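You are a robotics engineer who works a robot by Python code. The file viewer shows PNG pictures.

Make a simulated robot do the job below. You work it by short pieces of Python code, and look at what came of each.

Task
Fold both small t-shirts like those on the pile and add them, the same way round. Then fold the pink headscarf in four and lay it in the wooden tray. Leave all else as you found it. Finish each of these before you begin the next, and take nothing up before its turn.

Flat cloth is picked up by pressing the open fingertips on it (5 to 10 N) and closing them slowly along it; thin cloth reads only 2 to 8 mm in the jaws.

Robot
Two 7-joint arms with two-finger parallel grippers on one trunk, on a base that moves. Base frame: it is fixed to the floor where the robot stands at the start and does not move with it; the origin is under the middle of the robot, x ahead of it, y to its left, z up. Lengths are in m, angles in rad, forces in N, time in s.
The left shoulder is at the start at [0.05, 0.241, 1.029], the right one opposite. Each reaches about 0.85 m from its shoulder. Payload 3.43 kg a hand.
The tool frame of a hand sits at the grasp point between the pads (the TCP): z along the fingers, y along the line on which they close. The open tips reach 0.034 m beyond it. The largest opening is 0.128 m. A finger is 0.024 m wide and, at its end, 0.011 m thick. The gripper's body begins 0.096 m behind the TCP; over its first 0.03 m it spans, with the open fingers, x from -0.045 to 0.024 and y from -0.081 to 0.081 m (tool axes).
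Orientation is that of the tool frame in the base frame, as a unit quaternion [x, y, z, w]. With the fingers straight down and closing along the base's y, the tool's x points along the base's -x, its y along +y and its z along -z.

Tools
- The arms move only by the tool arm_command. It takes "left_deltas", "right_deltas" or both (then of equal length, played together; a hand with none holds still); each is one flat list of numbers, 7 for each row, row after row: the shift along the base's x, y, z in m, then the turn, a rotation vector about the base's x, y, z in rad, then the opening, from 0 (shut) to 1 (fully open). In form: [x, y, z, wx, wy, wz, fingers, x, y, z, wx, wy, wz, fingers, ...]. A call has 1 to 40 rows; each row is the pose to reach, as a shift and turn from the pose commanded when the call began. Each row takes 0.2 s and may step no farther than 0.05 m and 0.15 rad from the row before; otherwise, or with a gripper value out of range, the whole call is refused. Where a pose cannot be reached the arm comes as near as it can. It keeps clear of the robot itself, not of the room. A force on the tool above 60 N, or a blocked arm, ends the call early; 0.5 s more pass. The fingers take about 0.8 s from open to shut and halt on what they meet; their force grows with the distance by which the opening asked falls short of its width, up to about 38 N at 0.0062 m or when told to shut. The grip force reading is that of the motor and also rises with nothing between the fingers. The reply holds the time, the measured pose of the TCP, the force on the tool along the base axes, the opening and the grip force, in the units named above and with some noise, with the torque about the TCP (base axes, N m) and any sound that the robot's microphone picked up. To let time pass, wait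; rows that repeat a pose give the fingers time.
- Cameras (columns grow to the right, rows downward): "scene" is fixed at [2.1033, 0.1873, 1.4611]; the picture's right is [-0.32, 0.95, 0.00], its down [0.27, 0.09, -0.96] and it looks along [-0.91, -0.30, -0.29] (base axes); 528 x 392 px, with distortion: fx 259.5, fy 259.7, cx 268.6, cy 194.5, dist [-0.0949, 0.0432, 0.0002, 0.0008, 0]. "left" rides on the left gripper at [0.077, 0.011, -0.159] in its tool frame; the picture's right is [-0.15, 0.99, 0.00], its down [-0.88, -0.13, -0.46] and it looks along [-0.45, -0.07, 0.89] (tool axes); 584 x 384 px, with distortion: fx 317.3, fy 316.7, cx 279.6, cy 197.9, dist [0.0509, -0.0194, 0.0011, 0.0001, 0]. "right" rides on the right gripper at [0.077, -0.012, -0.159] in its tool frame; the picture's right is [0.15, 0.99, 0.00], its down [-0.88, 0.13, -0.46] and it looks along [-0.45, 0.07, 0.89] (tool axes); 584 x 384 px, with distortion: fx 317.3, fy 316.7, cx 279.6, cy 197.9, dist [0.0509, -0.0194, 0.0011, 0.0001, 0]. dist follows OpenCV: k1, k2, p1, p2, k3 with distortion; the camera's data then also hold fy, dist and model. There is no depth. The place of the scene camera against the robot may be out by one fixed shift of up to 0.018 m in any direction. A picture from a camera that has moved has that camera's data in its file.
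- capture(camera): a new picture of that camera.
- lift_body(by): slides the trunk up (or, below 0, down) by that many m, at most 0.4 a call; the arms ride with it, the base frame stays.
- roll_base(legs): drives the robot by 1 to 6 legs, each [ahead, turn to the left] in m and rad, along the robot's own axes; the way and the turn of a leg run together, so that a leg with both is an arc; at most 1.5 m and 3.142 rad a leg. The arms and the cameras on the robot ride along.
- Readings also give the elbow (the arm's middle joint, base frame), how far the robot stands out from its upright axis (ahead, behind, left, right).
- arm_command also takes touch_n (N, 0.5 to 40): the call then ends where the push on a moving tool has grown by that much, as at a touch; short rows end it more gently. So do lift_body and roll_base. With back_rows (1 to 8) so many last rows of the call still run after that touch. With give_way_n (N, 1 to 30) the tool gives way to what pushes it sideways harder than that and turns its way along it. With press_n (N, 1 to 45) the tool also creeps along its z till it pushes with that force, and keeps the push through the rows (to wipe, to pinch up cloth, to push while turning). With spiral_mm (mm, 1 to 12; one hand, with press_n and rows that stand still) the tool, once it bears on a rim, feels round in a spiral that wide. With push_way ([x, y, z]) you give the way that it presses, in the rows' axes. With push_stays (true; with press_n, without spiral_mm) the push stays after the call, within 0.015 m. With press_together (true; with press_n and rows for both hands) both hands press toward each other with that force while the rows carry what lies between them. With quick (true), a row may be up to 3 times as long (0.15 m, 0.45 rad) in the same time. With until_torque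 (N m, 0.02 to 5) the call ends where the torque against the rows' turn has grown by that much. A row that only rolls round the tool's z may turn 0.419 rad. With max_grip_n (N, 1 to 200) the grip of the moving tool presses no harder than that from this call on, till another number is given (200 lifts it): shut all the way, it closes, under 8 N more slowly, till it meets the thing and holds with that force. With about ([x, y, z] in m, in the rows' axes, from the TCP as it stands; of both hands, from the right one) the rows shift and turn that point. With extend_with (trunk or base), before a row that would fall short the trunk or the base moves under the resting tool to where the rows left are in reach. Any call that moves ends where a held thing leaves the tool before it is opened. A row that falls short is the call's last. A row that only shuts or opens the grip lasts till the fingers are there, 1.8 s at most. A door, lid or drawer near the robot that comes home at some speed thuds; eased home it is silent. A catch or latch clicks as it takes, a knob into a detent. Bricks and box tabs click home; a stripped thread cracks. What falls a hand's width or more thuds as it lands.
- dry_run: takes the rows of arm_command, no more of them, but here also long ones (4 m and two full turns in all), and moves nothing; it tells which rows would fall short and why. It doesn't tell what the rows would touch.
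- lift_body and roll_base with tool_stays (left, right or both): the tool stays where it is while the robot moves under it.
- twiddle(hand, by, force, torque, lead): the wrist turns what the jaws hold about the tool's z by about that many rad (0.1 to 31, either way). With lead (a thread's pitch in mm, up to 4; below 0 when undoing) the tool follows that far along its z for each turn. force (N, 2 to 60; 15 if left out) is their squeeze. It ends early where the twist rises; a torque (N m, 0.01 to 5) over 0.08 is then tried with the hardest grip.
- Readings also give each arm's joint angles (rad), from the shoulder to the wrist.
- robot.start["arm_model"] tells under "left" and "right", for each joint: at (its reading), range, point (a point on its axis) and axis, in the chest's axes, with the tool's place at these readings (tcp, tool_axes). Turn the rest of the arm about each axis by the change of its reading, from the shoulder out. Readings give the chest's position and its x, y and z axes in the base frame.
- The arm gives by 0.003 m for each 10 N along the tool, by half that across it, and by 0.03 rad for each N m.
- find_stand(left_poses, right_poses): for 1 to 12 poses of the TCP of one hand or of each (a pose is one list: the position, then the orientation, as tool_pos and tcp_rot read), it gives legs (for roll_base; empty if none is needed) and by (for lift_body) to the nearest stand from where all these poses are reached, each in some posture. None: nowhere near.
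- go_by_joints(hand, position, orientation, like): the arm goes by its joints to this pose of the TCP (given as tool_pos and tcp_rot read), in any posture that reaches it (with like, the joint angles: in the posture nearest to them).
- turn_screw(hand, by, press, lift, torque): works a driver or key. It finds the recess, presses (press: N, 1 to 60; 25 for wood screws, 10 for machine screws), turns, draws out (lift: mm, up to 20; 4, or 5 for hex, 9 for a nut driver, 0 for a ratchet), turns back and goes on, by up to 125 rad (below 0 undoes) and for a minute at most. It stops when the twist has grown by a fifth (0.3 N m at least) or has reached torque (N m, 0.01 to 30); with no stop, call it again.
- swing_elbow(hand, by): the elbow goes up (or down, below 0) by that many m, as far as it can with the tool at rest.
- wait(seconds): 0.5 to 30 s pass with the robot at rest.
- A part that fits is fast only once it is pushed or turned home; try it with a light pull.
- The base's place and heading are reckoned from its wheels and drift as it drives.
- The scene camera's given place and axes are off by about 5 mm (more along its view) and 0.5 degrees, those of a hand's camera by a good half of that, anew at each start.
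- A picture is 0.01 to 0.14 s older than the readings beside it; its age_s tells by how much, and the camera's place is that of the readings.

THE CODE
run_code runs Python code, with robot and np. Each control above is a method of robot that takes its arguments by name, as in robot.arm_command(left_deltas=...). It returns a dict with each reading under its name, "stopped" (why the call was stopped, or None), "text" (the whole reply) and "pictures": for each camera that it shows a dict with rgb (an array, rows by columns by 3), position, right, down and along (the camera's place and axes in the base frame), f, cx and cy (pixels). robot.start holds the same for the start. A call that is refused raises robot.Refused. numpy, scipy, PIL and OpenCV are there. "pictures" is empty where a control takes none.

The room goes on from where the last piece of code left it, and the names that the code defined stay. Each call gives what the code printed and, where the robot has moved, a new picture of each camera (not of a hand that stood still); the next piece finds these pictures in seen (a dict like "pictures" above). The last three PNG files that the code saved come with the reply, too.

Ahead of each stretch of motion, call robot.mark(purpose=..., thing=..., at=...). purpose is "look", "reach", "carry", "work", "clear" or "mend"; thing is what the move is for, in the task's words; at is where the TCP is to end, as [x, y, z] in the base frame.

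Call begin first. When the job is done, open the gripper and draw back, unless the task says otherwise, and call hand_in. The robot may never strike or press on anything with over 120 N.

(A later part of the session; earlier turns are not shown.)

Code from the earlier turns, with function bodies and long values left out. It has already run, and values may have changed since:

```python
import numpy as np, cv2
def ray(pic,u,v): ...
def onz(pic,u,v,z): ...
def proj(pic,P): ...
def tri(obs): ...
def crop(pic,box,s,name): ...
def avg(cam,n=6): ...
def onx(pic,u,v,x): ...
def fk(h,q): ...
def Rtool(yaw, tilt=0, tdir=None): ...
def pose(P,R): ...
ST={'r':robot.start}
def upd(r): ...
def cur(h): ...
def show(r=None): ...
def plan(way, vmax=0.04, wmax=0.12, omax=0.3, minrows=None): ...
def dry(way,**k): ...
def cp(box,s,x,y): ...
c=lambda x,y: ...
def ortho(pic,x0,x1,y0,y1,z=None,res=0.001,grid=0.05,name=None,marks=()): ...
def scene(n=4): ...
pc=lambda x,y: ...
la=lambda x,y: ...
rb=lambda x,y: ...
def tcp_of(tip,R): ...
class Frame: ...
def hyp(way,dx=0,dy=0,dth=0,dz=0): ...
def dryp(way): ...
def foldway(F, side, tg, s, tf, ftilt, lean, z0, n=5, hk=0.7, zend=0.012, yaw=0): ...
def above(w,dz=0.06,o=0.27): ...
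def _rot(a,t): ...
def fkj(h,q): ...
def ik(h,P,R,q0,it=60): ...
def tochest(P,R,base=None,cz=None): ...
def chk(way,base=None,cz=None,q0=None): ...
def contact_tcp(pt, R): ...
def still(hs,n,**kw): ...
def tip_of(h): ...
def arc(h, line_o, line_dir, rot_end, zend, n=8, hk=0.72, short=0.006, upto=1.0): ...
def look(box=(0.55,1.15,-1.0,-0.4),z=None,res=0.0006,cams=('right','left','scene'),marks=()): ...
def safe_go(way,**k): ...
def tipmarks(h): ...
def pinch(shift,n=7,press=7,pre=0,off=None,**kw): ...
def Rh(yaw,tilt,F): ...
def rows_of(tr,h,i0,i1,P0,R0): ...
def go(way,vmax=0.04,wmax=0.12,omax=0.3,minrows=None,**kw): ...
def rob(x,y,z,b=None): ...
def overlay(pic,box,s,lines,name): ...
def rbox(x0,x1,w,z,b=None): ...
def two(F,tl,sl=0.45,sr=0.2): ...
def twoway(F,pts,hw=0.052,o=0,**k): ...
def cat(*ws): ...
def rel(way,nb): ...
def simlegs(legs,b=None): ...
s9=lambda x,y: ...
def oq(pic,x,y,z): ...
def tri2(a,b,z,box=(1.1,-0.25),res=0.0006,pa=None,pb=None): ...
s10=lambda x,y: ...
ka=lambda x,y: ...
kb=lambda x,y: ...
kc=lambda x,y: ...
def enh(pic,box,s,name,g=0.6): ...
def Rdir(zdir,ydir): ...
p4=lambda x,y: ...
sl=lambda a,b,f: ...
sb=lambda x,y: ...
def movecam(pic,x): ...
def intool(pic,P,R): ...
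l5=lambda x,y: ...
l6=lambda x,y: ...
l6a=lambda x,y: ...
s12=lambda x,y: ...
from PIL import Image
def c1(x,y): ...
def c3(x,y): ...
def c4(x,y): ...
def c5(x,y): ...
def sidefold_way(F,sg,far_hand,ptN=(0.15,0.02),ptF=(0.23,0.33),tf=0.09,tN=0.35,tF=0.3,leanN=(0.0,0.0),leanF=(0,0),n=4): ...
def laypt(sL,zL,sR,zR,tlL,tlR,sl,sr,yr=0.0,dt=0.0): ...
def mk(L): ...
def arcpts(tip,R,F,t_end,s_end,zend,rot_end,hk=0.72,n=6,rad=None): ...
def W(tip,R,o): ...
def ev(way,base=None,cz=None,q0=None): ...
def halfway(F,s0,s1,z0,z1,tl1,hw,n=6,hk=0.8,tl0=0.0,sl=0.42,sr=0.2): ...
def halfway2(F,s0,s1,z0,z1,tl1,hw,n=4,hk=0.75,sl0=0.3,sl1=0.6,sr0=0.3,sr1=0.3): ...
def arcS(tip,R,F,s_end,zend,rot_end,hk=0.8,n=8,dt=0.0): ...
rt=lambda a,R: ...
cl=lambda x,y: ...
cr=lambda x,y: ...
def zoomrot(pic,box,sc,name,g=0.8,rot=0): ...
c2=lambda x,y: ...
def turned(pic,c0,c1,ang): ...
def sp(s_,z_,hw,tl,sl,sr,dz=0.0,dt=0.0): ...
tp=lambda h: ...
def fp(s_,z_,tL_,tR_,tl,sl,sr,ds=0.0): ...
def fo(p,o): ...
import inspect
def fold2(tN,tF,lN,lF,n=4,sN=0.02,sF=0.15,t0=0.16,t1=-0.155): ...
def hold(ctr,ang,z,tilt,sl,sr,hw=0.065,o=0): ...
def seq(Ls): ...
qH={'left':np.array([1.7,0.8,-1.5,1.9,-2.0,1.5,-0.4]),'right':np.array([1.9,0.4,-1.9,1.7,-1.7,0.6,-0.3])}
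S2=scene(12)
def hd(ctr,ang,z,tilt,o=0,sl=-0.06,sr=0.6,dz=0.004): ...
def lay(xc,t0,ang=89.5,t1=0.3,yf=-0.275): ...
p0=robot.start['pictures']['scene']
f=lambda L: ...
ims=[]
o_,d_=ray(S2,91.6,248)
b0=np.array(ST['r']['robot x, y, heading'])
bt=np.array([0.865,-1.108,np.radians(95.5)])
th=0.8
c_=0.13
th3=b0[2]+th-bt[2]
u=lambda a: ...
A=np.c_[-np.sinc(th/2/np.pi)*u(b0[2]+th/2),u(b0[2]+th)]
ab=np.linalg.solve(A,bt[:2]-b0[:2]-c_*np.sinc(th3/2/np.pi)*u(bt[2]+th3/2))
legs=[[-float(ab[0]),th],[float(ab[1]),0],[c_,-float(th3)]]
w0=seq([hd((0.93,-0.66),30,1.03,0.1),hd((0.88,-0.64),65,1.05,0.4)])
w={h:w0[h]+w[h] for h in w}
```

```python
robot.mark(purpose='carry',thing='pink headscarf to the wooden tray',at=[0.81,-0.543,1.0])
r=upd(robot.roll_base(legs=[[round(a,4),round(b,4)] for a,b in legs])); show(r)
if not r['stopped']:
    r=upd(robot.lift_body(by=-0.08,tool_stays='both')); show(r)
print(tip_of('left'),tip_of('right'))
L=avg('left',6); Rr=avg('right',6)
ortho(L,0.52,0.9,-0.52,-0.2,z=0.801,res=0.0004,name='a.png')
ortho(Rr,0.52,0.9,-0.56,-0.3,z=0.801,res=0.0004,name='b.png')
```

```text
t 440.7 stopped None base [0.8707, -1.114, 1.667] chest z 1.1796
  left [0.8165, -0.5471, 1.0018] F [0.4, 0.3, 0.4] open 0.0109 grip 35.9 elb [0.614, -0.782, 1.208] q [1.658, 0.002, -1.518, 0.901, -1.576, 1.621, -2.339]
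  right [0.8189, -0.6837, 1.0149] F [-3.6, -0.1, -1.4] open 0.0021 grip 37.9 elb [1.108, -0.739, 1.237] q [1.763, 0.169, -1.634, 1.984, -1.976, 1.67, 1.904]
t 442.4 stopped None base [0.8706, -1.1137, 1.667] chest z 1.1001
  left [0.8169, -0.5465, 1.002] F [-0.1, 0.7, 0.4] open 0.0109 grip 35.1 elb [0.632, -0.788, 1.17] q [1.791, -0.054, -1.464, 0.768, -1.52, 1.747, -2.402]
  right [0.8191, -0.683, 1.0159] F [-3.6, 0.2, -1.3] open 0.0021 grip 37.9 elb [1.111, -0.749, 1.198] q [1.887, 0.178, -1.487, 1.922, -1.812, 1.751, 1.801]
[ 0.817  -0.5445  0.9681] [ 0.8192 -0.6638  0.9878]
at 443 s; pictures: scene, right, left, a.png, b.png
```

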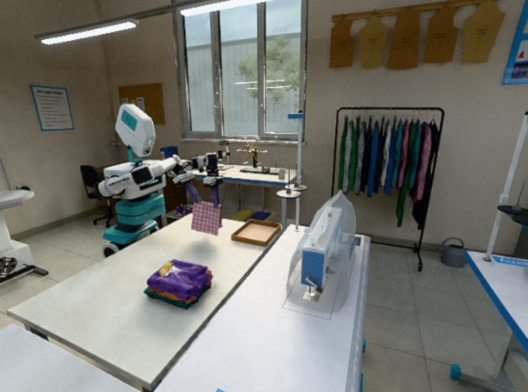

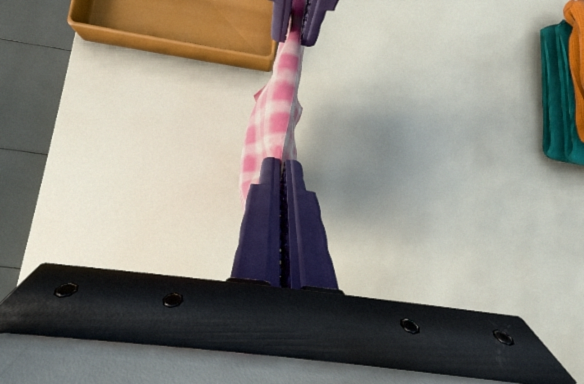

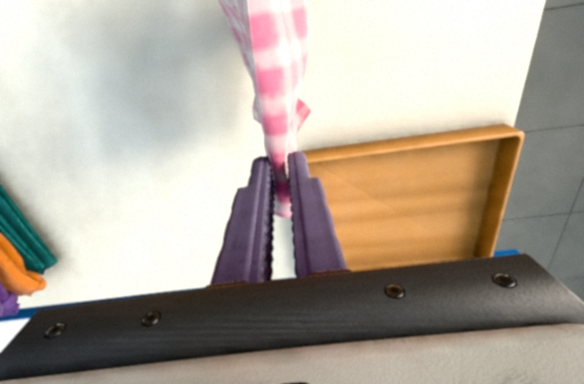

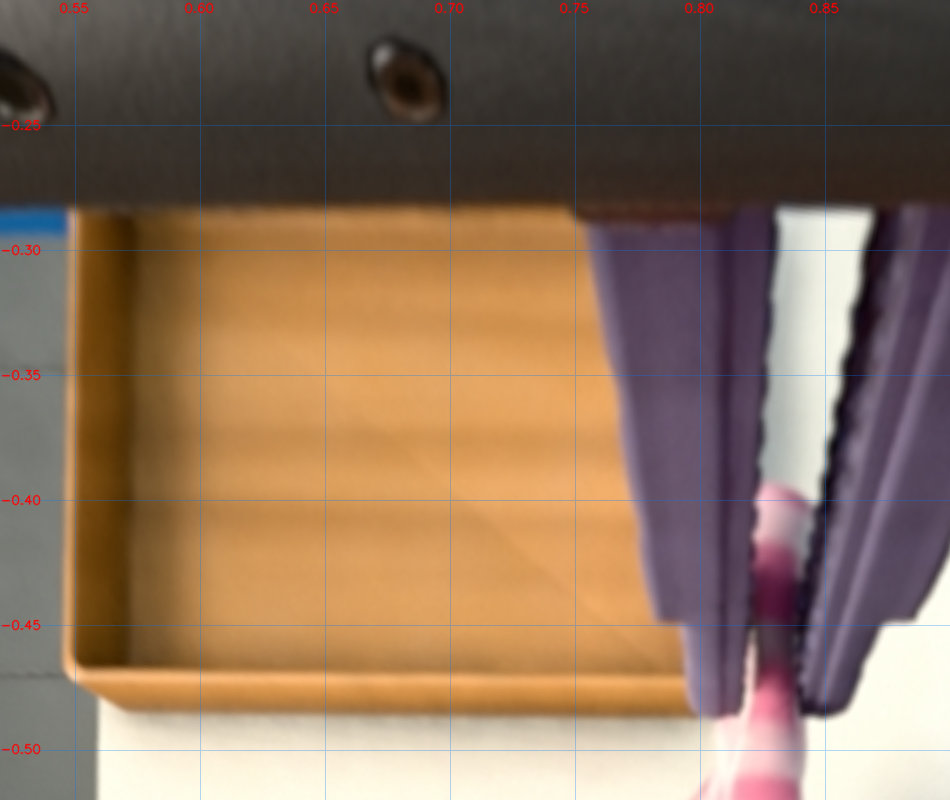

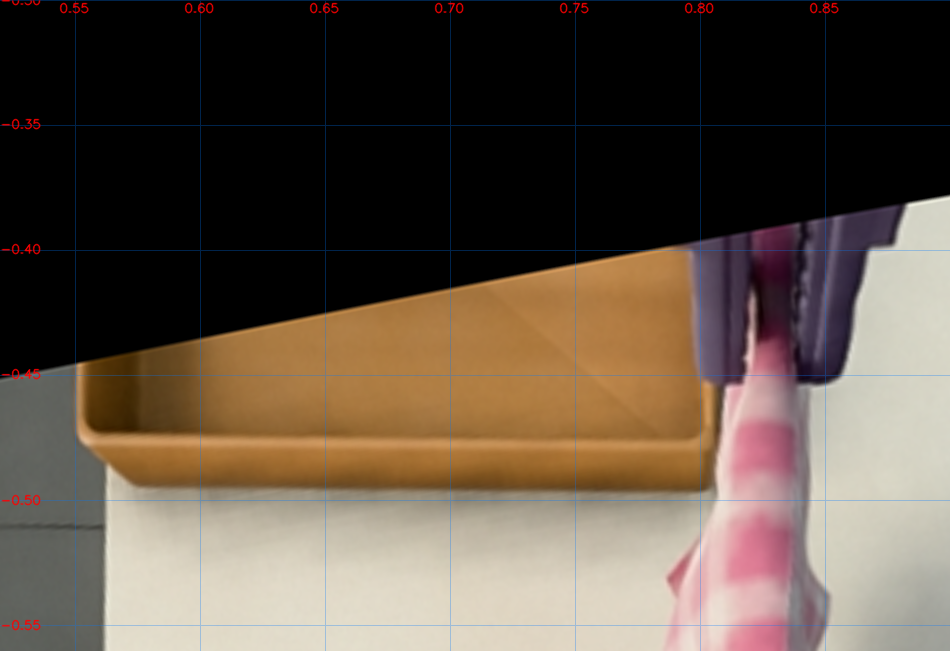

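```python
xc=0.687; A_=89.2
way=seq([hd((0.795,-0.59),28,0.995,0.1,dz=0.01),hd((0.745,-0.53),62,1.005,0.38),hd((0.697,-0.42),85,1.005,0.75),hd((xc,-0.32),A_,0.995,1.02),hd((xc,-0.285),A_,0.98,1.1)])
robot.mark(purpose='carry',thing='pink headscarf to the wooden tray',at=[float(x) for x in way['left'][-1][0]])
r=safe_go(way,vmax=[0.025,0.03,0.03,0.025,0.013],wmax=0.12)
show(ST['r']); print(tip_of('left'),tip_of('right'))
S=scene(12); enh(S,(205,165,305,255),10,'a.png',g=0.9)
```

```text
22 rows: every row is in reach
t 447.8 stopped None base [0.8706, -1.1137, 1.667] chest z 1.1006
  left [0.6288, -0.3144, 0.995] F [2.3, -1.0, 1.3] open 0.0109 grip 35.7 elb [0.519, -0.799, 1.095] q [1.548, 0.316, -1.51, 0.897, -2.386, 0.721, -0.717]
  right [0.7661, -0.3114, 0.9954] F [-3.5, -0.3, -1.8] open 0.0021 grip 37.6 elb [1.064, -0.737, 1.083] q [1.508, 0.03, -1.454, 0.593, -1.745, 0.396, -1.241]
[ 0.6272 -0.2842  0.9796] [ 0.7473 -0.2861  0.9826]
at 448 s; pictures: scene, right, left, a.png
```

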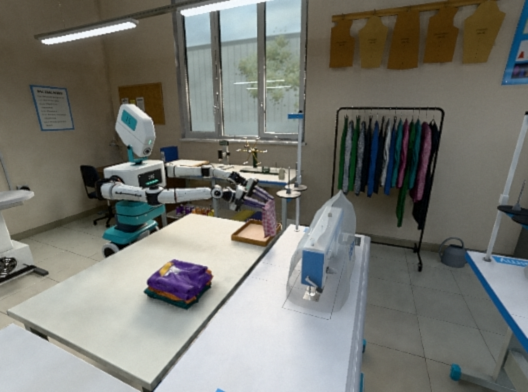

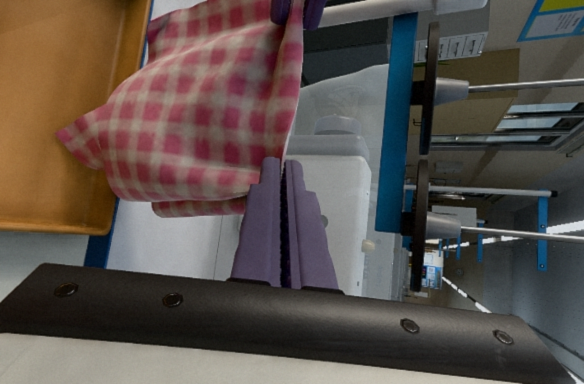

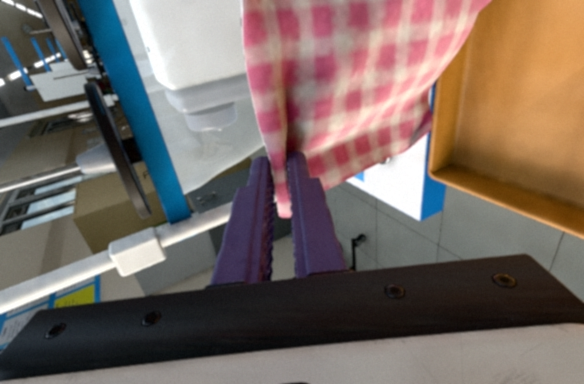

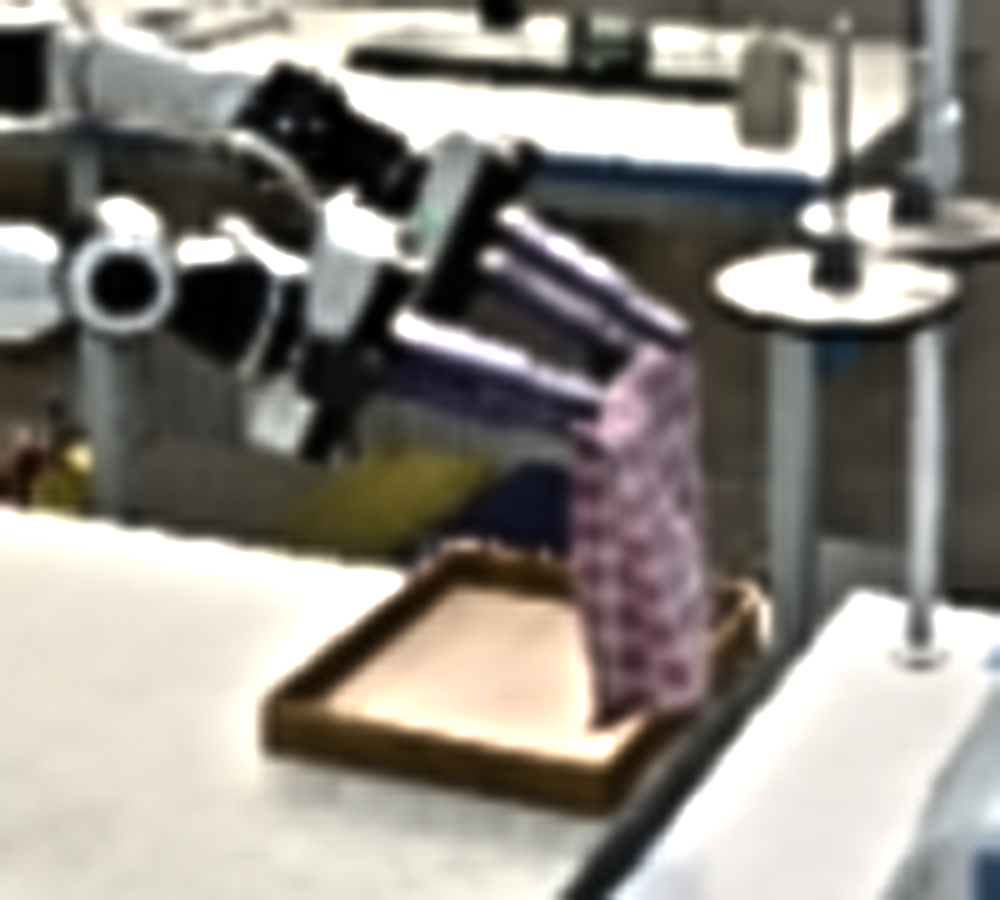

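```python
L=avg('left',6); Rr=avg('right',6)
def rotimg(pic,box,s,k,name,g):
    enh(pic,box,s,name,g); im=np.array(Image.open(name)); Image.fromarray(np.ascontiguousarray(np.rot90(im,k))).save(name)
rotimg(Rr,(0,0,340,260),3.5,1,'a.png',0.6)
rotimg(L,(220,0,584,240),3.3,-1,'b.png',0.8)
print(Rr['position'],L['position'])
print('B corner',tri([(Rr,56,133),(S,205+595/10-0.2,165+730/10-2)]))
print('left bottom',tri([(Rr,148,35),(L,433,122)]))
```

```text
[ 0.79   -0.4726  1.0657] [ 0.7135 -0.458   1.0557]
B corner (array([ 0.7174, -0.2863,  0.7693]), [array([12.1, -2.9]), array([-1.3,  0.9])])
left bottom (array([ 0.6014, -0.2475,  0.799 ]), [array([-2.1, -1. ]), array([-2.3, -0.2])])
at 449 s; pictures: a.png, b.png
```

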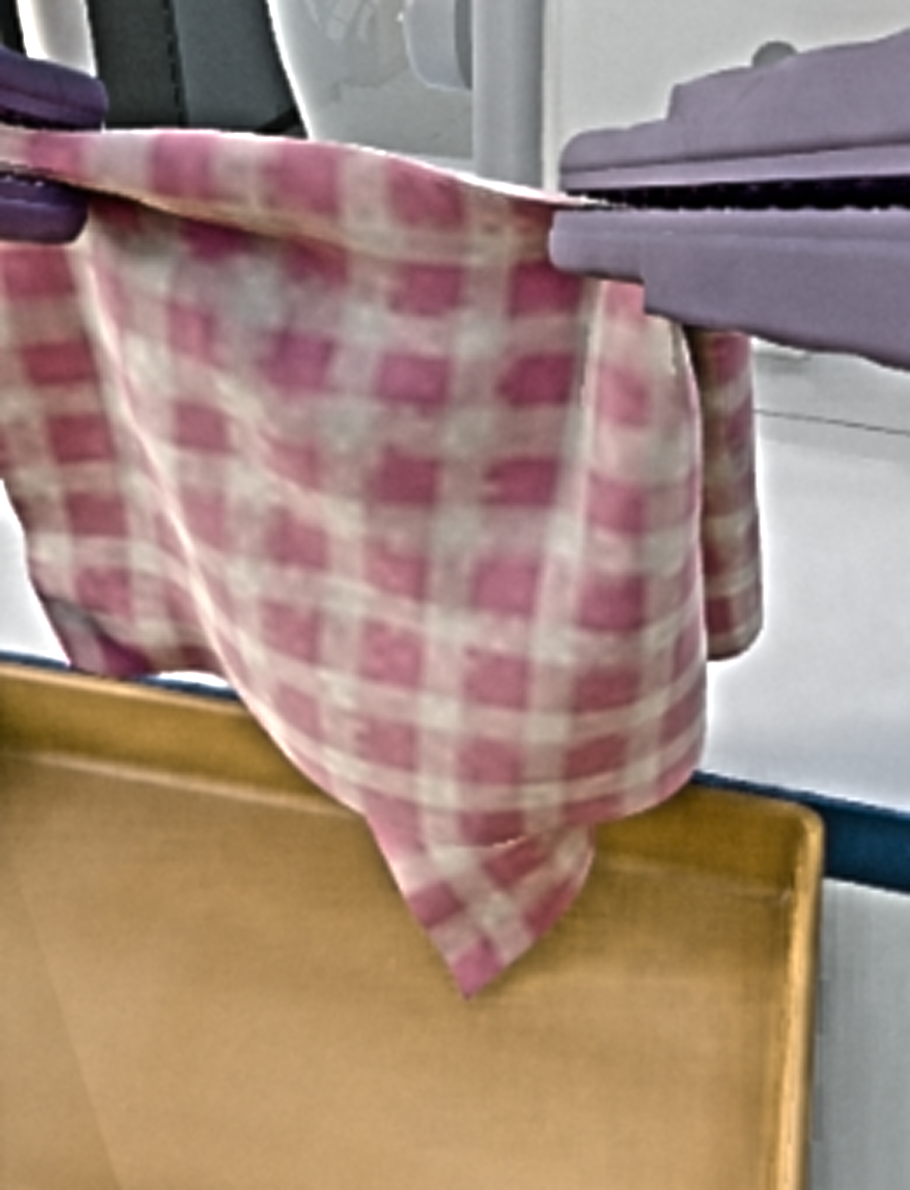

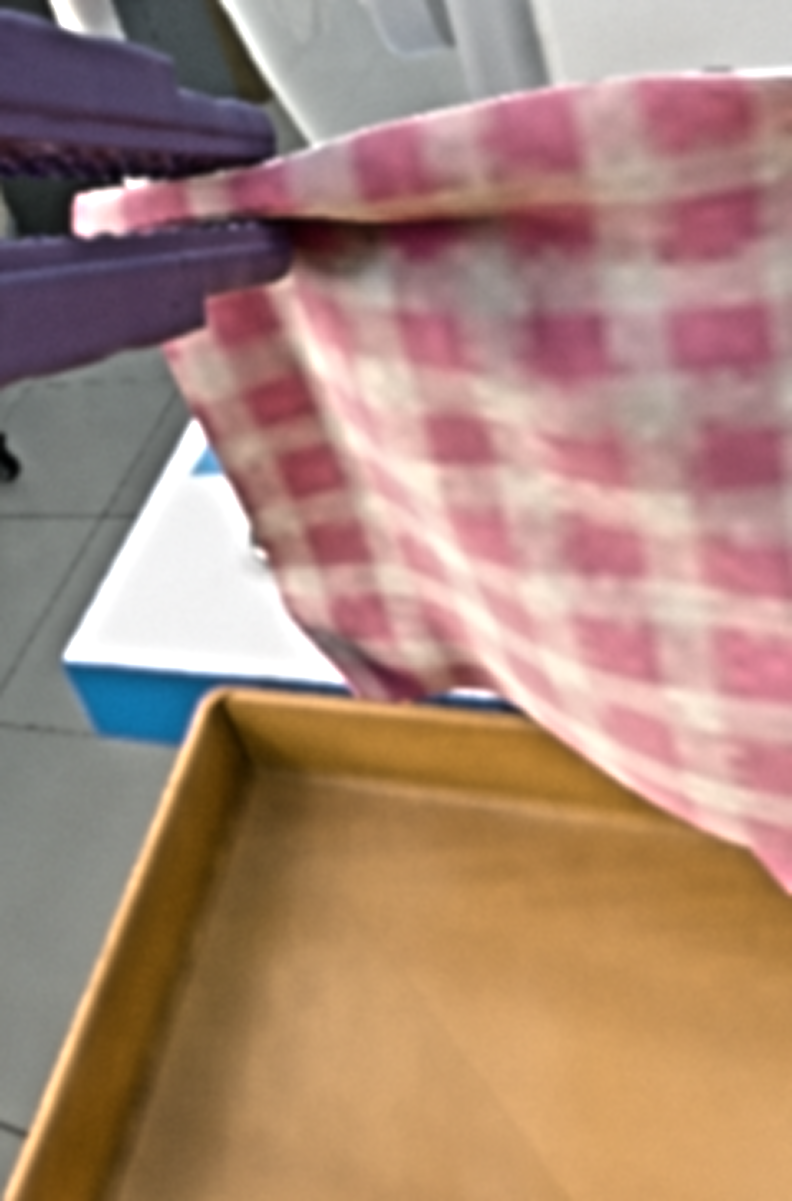

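```python
wb=seq([hd((0.687,-0.31),89,1.035,1.0),hd((0.69,-0.42),85,1.055,0.7),hd((0.69,-0.55),50,1.05,0.2),hd((0.675,-0.63),3,1.02,-0.35)])
wl=seq([hd((0.69,-0.635),2,0.965,-0.4),hd((0.735,-0.635),2,0.925,-0.4),hd((0.80,-0.635),2,0.86,-0.3),hd((0.855,-0.635),2,0.795,-0.15)])
ww={h:wb[h]+wl[h] for h in wb}
qs=chk(ww); r=dry(ww)
```

```text
0  l e=0.000 mg=0.68(j5) q=[ 1.7  0.4 -1.5  1.  -2.2  0.9 -0.9] r e=0.000 mg=0.50(j2) q=[ 1.6  0.1 -1.5  0.8 -1.7  0.6 -1.1] d=0.137
1  l e=0.000 mg=0.69(j6) q=[ 1.8  0.5 -1.4  1.2 -1.9  1.3 -1. ] r e=0.000 mg=0.66(j2) q=[ 1.8  0.3 -1.5  1.2 -1.8  0.9 -0.6] d=0.137
2  l e=0.000 mg=0.32(j6) q=[ 2.   0.4 -1.6  0.9 -1.4  1.7 -1.8] r e=0.000 mg=0.59(j2) q=[ 1.9  0.2 -1.5  1.6 -1.7  1.4  0.6] d=0.137
3  l e=0.000 mg=0.29(j6) q=[ 2.2  0.1 -2.1  1.  -1.1  1.7 -2.5] r e=0.000 mg=0.38(j2) q=[ 1.9 -0.  -1.4  1.8 -1.9  1.5  2. ] d=0.137
4  l e=0.000 mg=0.38(j6) q=[ 2.1  0.  -2.2  1.1 -1.1  1.6 -2.4] r e=0.000 mg=0.43(j2) q=[ 1.8  0.  -1.5  1.9 -2.   1.4  2.1] d=0.137
5  l e=0.000 mg=0.34(j2) q=[ 2.  -0.1 -2.1  1.1 -1.2  1.6 -2.3] r e=0.000 mg=0.42(j4) q=[ 1.8  0.2 -1.6  2.1 -2.1  1.4  2.2] d=0.137
6  l e=0.000 mg=0.26(j2) q=[ 1.8 -0.1 -2.   1.  -1.3  1.6 -2.2] r e=0.000 mg=0.28(j4) q=[ 1.7  0.3 -1.8  2.2 -2.2  1.4  2.2] d=0.137
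7  l e=0.000 mg=0.24(j2) q=[ 1.6 -0.2 -1.9  0.9 -1.5  1.5 -2.2] r e=0.000 mg=0.26(j4) q=[ 1.7  0.3 -2.   2.3 -2.3  1.4  2.2] d=0.137
27 rows: every row is in reach
at 449 s; pictures: scene
```

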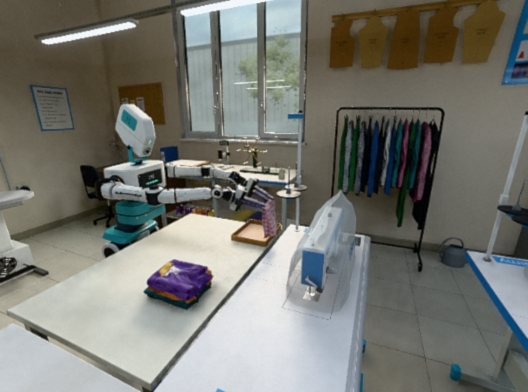

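```python
robot.mark(purpose='mend',thing='pink headscarf, dropped inner layer',at=[float(x) for x in wb['left'][-1][0]])
r=safe_go(wb,vmax=[0.025,0.03,0.03,0.025],wmax=0.12)
show(ST['r']); print(tip_of('left'),tip_of('right'))
S=scene(12); enh(S,(165,160,255,250),11,'a.png',g=0.9)
L=avg('left',6); Rr=avg('right',6)
enh(Rr,(150,0,450,280),3.5,'b.png',g=0.8); enh(L,(150,0,450,280),3.5,'c.png',g=1.1)
```

```text
21 rows: every row is in reach
t 453.3 stopped None base [0.8706, -1.1137, 1.667] chest z 1.1002
  left [0.6832, -0.5717, 1.0525] F [0.2, 0.4, 1.6] open 0.0109 grip 34.8 elb [0.58, -0.815, 1.236] q [2.042, 0.119, -1.845, 0.981, -1.368, 1.861, -2.433]
  right [0.6878, -0.7088, 1.0506] F [-1.7, 1.6, -1.4] open 0.0021 grip 38.1 elb [1.052, -0.764, 1.223] q [1.974, -0.016, -1.478, 1.751, -1.834, 1.449, 1.983]
[ 0.6715 -0.5704  1.0206] [ 0.6772 -0.6901  1.0243]
at 455 s; pictures: scene, right, left, a.png, b.png, c.png
```

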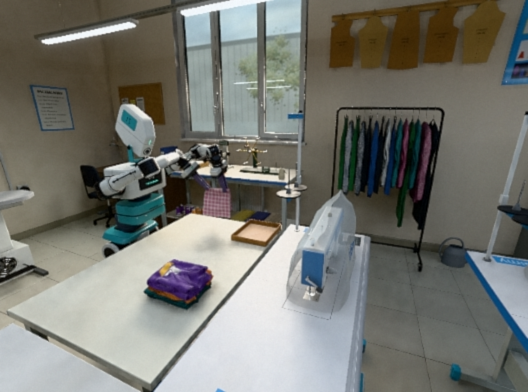

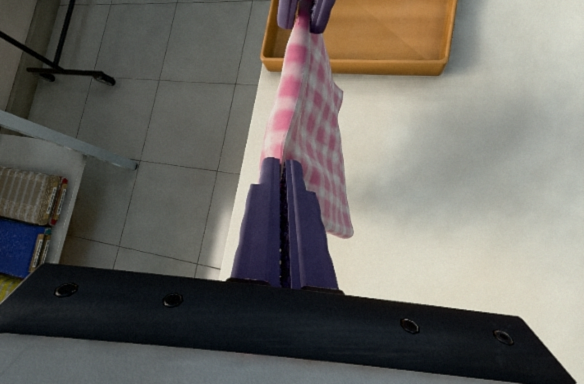

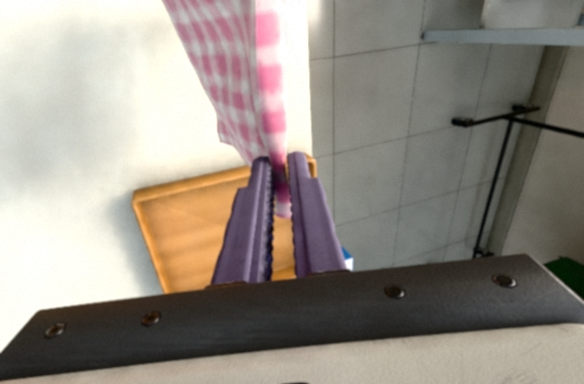

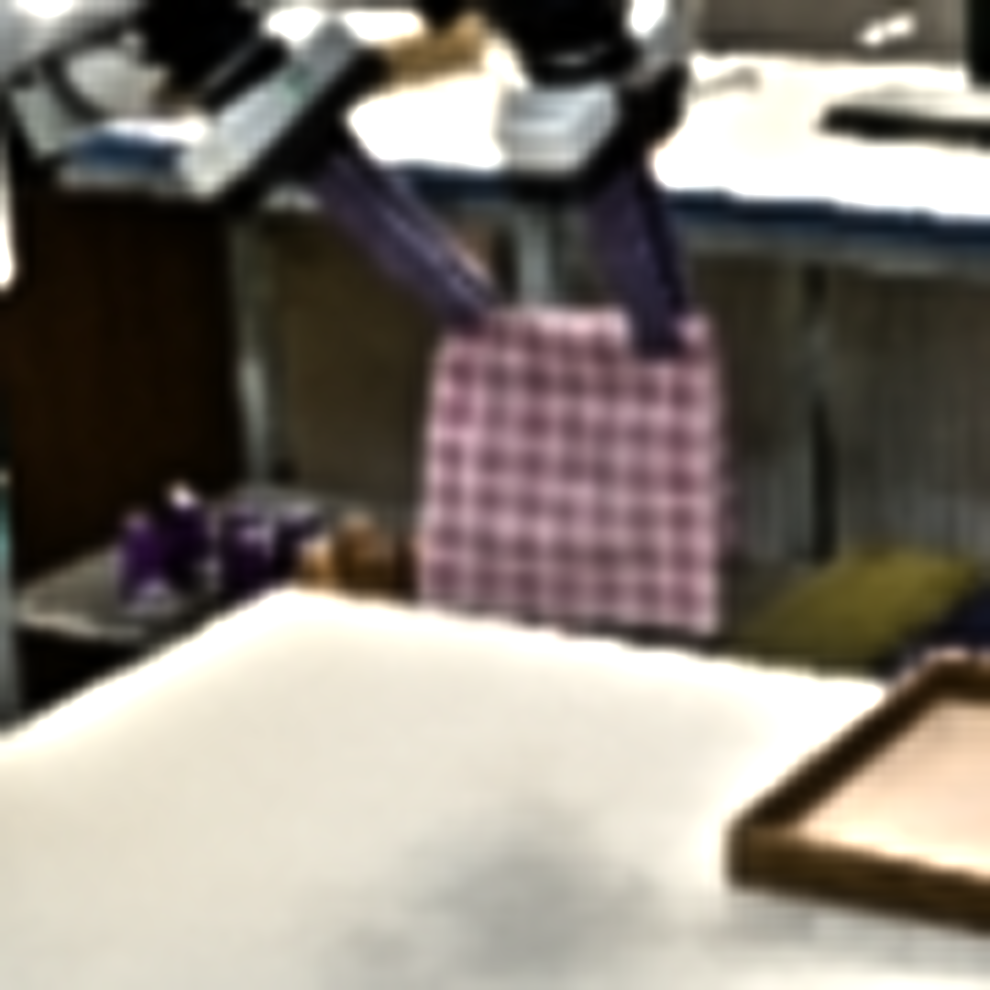

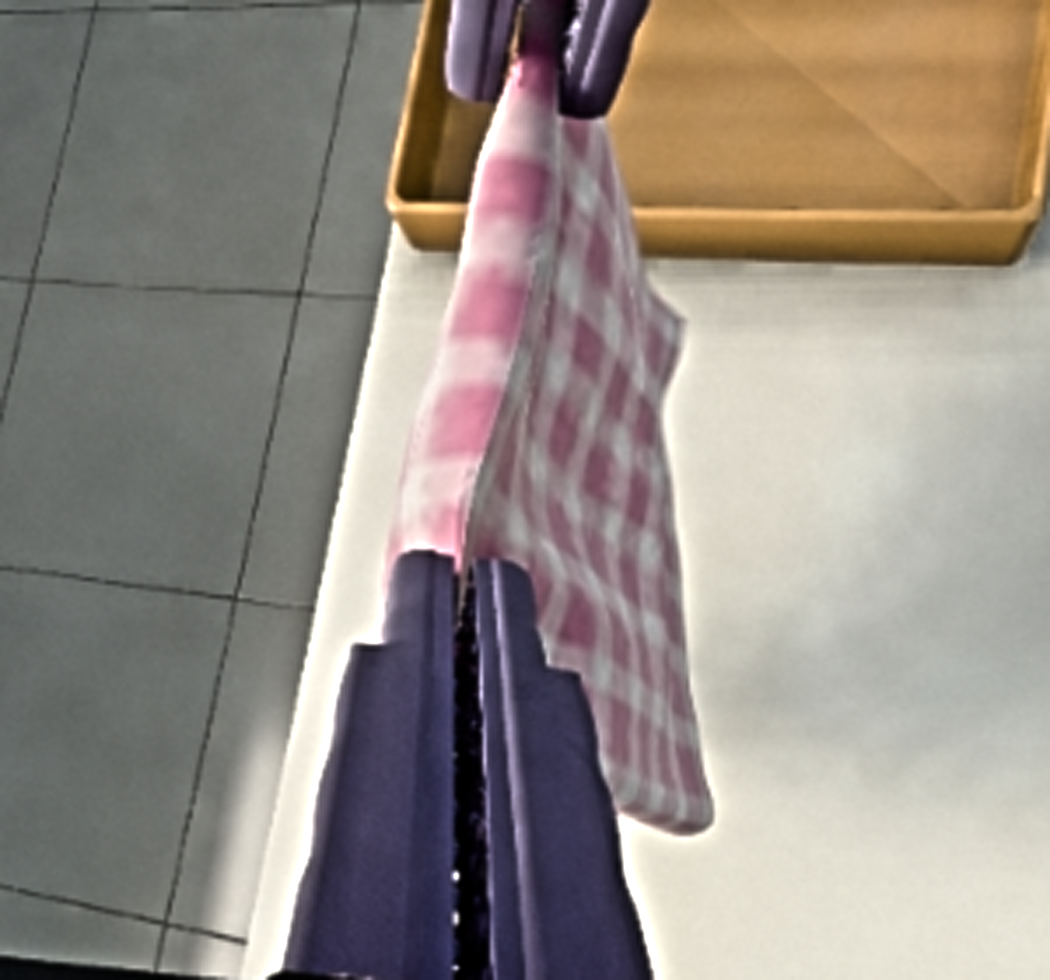

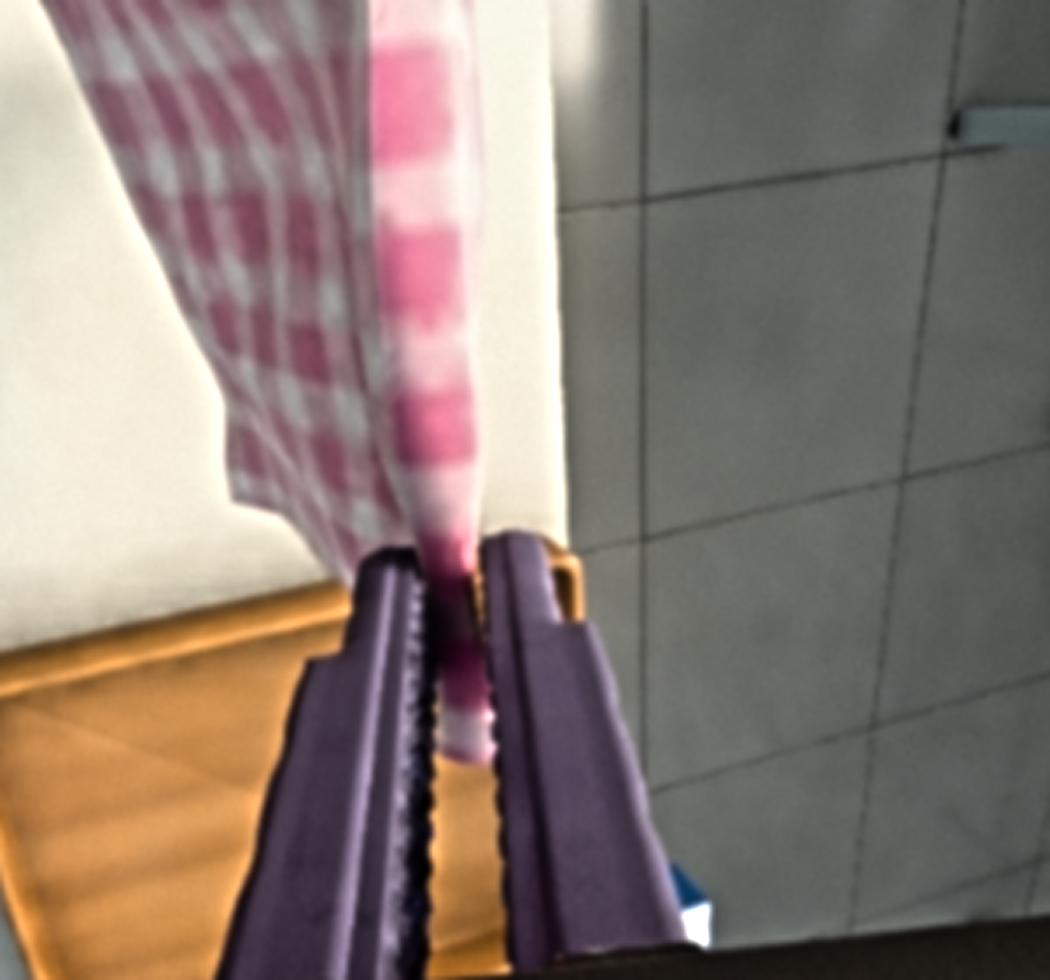

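```python
wl=seq([hd((0.68,-0.632),2,0.965,-0.4),hd((0.715,-0.635),2,0.93,-0.4),hd((0.79,-0.635),2,0.862,-0.32),hd((0.855,-0.635),2,0.795,-0.2)])
robot.mark(purpose='mend',thing='pink headscarf, dropped inner layer',at=[float(x) for x in wl['left'][-1][0]])
r=safe_go(wl,vmax=[0.022,0.02,0.022,0.02],wmax=0.12)
show(ST['r']); print(tip_of('left'),tip_of('right'))
o=look(box=(0.58,0.95,-0.79,-0.49),z=0.778,res=0.0004,cams=('right','left'))
S=scene(12); enh(S,(175,200,245,255),14,'c.png',g=0.9)
```

```text
15 rows: every row is in reach
t 458.2 stopped None base [0.8706, -1.1137, 1.667] chest z 1.1014
  left [0.86, -0.5769, 0.8271] F [-0.1, -0.6, 0.6] open 0.0109 grip 35.5 elb [0.686, -0.787, 1.111] q [1.623, -0.234, -1.883, 0.806, -1.473, 1.503, -2.178]
  right [0.8641, -0.7134, 0.826] F [-2.8, -0.4, 1.0] open 0.0021 grip 37.6 elb [1.167, -0.741, 1.125] q [1.677, 0.356, -1.99, 2.271, -2.379, 1.367, 2.232]
[ 0.8532 -0.575   0.7938] [ 0.8581 -0.6944  0.7984]
at 458 s; pictures: scene, right, left, a.png, b.png, c.png
```

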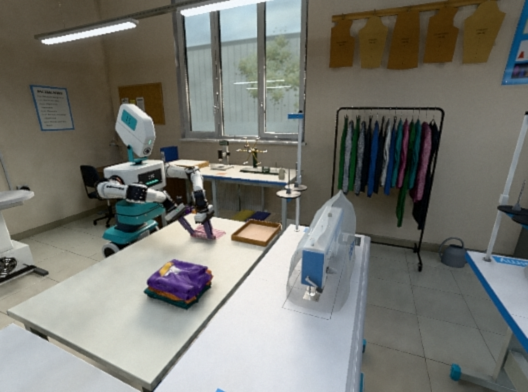

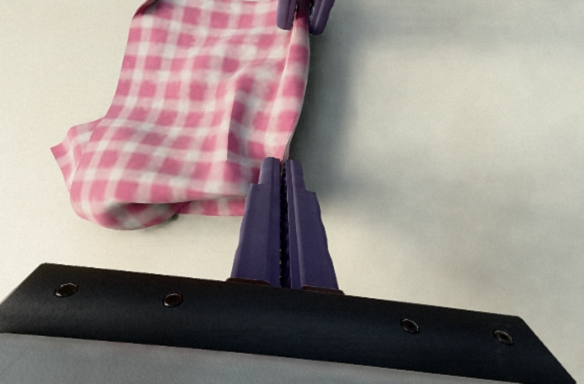

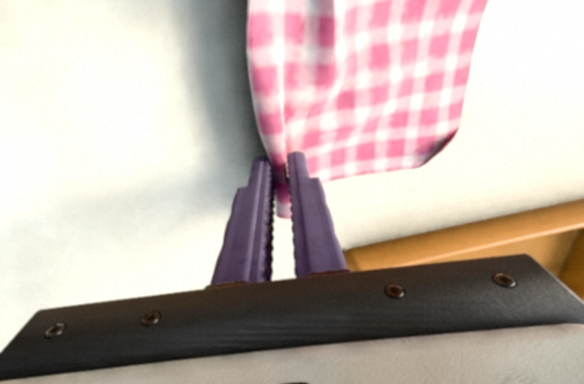

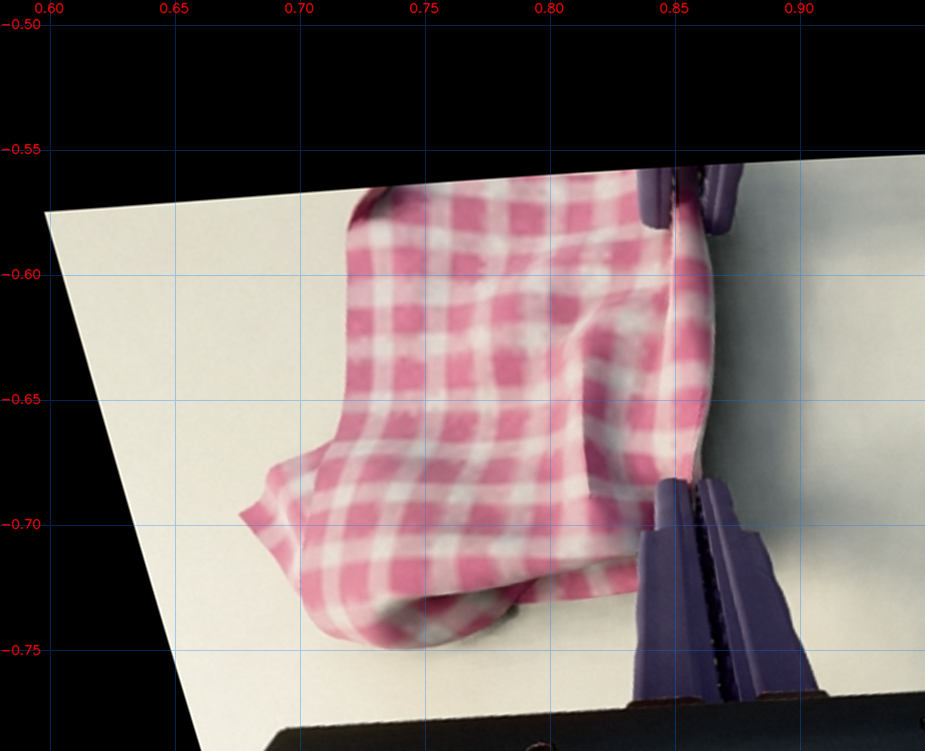

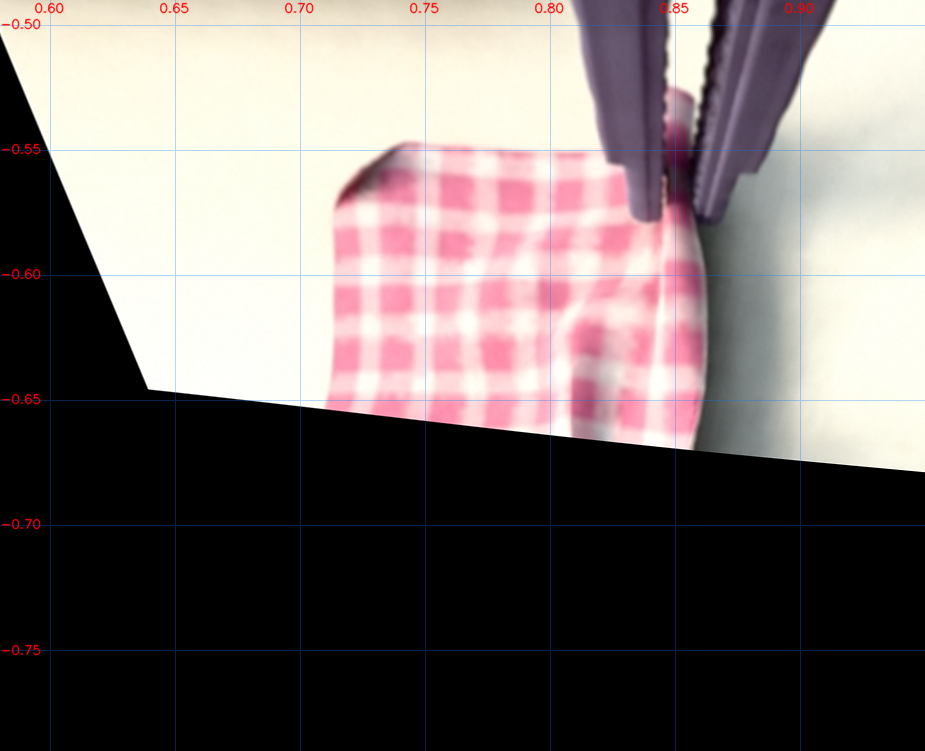

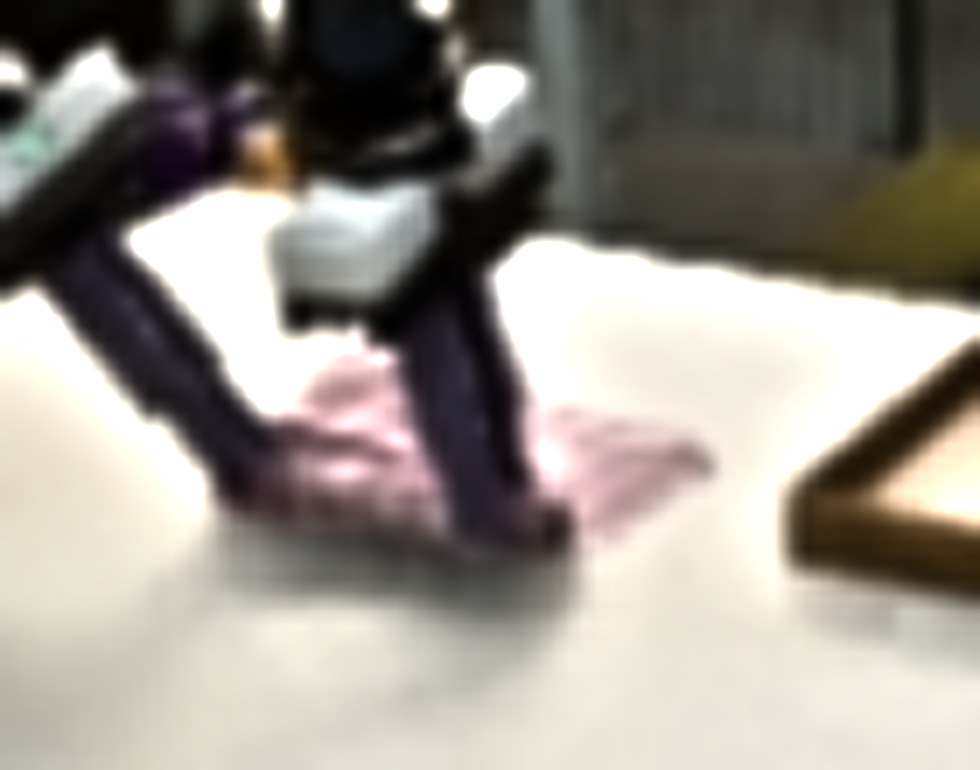

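```python
vA=dict(o); vA['scene']=S
Qg=np.array([0.728,-0.562,0.785])
for yaw,td,tl in [(-135,135,0.5),(-125,135,0.5),(-135,135,0.35),(45,135,0.5)]:
    R=Rtool(np.radians(yaw),tl,np.radians(td))
    RLh=two(Frame(np.zeros(2),np.radians(90)),0,0.3,0.3)[0]
    PL,RL=cur('left'); PR,RR=cur('right')
    wy={'right':[(PR+[0,0,0.04],RR,0.25),W(Qg+[0.03,-0.03,0.06],R,0.25),W(Qg,R,0.25)],'left':[(PL+[0,0,0.04],RL,0.25),W([0.60,-0.57,0.86],RLh,0.25),W([0.60,-0.57,0.86],RLh,0.25)]}
    print(yaw,td,tl); chk(wy)
enh(vA['left'],(380,100,490,200),9,'a.png',g=1.3)
enh(vA['right'],(30,90,260,245),5,'b.png',g=0.9)
```

```text
-135 135 0.5
0  r e=0.000 mg=0.20(j4) q=[ 1.8  0.4 -1.9  2.3 -2.2  1.4  2.2] l e=0.000 mg=0.20(j2) q=[ 1.7 -0.2 -1.8  0.9 -1.5  1.6 -2.2] d=0.137
1  r e=0.000 mg=0.65(j7) q=[ 1.6  0.3 -1.6  1.7 -1.9  1.1  2.3] l e=0.000 mg=0.53(j6) q=[ 1.6  0.7 -1.6  1.2 -1.3  1.5 -1.2] d=0.184
2  r e=0.000 mg=0.56(j2) q=[ 1.5  0.2 -1.7  1.4 -2.   1.   2.3] l e=0.000 mg=0.53(j6) q=[ 1.6  0.7 -1.6  1.2 -1.3  1.5 -1.2] d=0.169
-125 135 0.5
0  r e=0.000 mg=0.20(j4) q=[ 1.8  0.4 -1.9  2.3 -2.2  1.4  2.2] l e=0.000 mg=0.20(j2) q=[ 1.7 -0.2 -1.8  0.9 -1.5  1.6 -2.2] d=0.137
1  r e=0.000 mg=0.69(j2) q=[ 1.6  0.3 -1.7  1.7 -1.9  1.1  2.2] l e=0.000 mg=0.53(j6) q=[ 1.6  0.7 -1.6  1.2 -1.3  1.5 -1.2] d=0.184
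2  r e=0.000 mg=0.56(j2) q=[ 1.5  0.2 -1.7  1.4 -1.9  1.   2.1] l e=0.000 mg=0.53(j6) q=[ 1.6  0.7 -1.6  1.2 -1.3  1.5 -1.2] d=0.169
-135 135 0.35
0  r e=0.000 mg=0.20(j4) q=[ 1.8  0.4 -1.9  2.3 -2.2  1.4  2.2] l e=0.000 mg=0.20(j2) q=[ 1.7 -0.2 -1.8  0.9 -1.5  1.6 -2.2] d=0.137
1  r e=0.000 mg=0.59(j2) q=[ 1.6  0.2 -1.6  1.5 -1.7  1.2  2.2] l e=0.000 mg=0.53(j6) q=[ 1.6  0.7 -1.6  1.2 -1.3  1.5 -1.2] d=0.180
2  r e=0.000 mg=0.45(j2) q=[ 1.5  0.1 -1.7  1.2 -1.8  1.1  2.1] l e=0.000 mg=0.53(j6) q=[ 1.6  0.7 -1.6  1.2 -1.3  1.5 -1.2] d=0.161
45 135 0.5
0  r e=0.000 mg=0.20(j4) q=[ 1.8  0.4 -1.9  2.3 -2.2  1.4  2.2] l e=0.000 mg=0.20(j2) q=[ 1.7 -0.2 -1.8  0.9 -1.5  1.6 -2.2] d=0.137
1  r e=0.000 mg=0.35(j3) q=[ 2.1  0.1 -2.2  1.7 -1.5  0.6 -0.7] l e=0.000 mg=0.53(j6) q=[ 1.6  0.7 -1.6  1.2 -1.3  1.5 -1.2] d=0.184
2  r e=0.000 mg=0.35(j3) q=[ 1.8  0.  -2.2  1.4 -1.6  0.6 -0.8] l e=0.000 mg=0.53(j6) q=[ 1.6  0.7 -1.6  1.2 -1.3  1.5 -1.2] d=0.169
at 458 s; pictures: a.png, b.png
```

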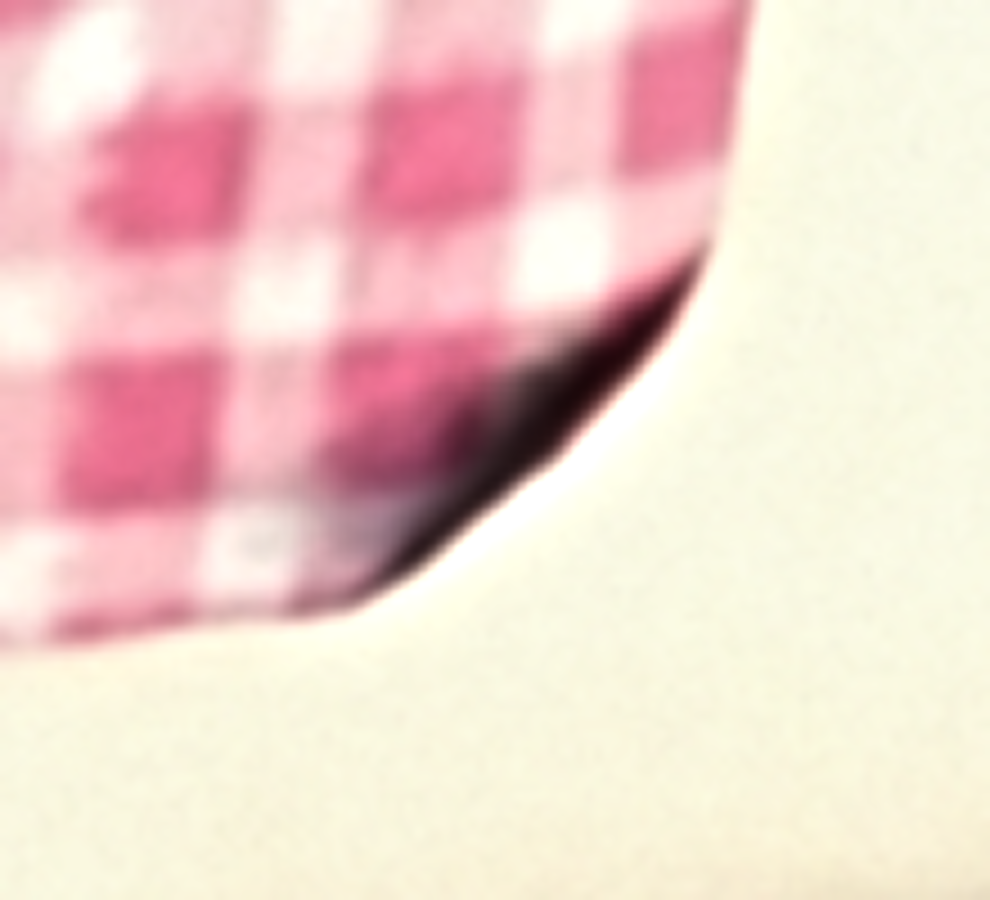

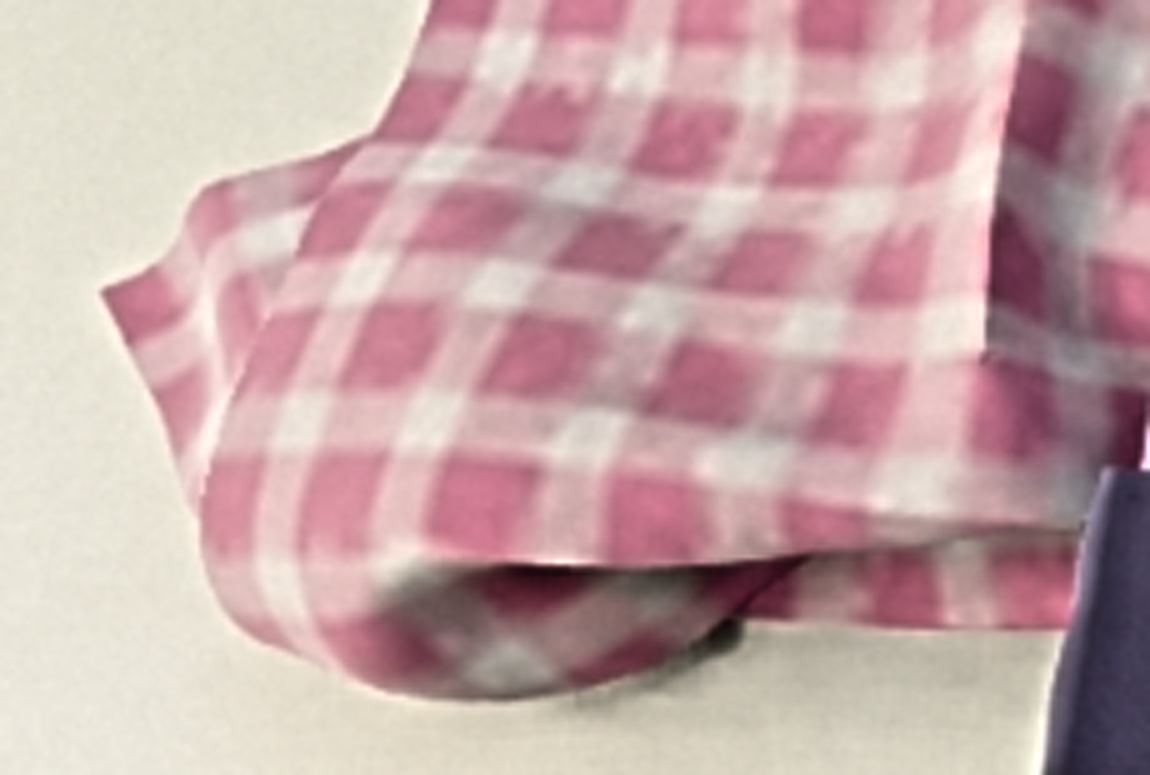

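```python
R=Rtool(np.radians(-135),0.5,np.radians(135))
RLh=two(Frame(np.zeros(2),np.radians(90)),0,0.3,0.3)[0]
PL,RL=cur('left'); PR,RR=cur('right')
wy={'right':[(PR+[0.004,0,0.002],RR,0.22),(PR+[0.004,0,0.045],RR,0.25),W(Qg+[0.03,-0.03,0.06],R,0.25)],
    'left':[(PL+[0.004,0,0.002],RL,0.25),(PL+[-0.005,0,0.05],RL,0.25),W([0.62,-0.56,0.85],RLh,0.25)]}
robot.mark(purpose='mend',thing='pink headscarf, corners',at=[float(x) for x in wy['right'][-1][0]])
r=safe_go(wy,vmax=[0.02,0.025,0.035],omax=0.1,wmax=0.13)
show(ST['r'])
vB=look(box=(0.62,0.92,-0.77,-0.50),z=0.778,res=0.0003,cams=('right','left'))
vB['scene']=scene(12); enh(vB['scene'],(175,200,245,255),14,'c.png',g=0.9)
```

```text
17 rows: every row is in reach
t 462.1 stopped None base [0.8706, -1.1137, 1.667] chest z 1.0991
  left [0.6102, -0.5602, 0.8831] F [-0.6, 2.5, -0.1] open 0.0322 grip 0.1 elb [0.44, -0.843, 1.127] q [1.688, 0.602, -1.761, 1.119, -1.15, 1.391, -1.197]
  right [0.77, -0.6032, 0.8753] F [-1.1, -1.6, 0.5] open 0.0315 grip 0.0 elb [1.146, -0.736, 1.107] q [1.602, 0.293, -1.662, 1.658, -1.888, 1.103, 2.337]
at 462 s; pictures: scene, right, left, a.png, b.png, c.png
```

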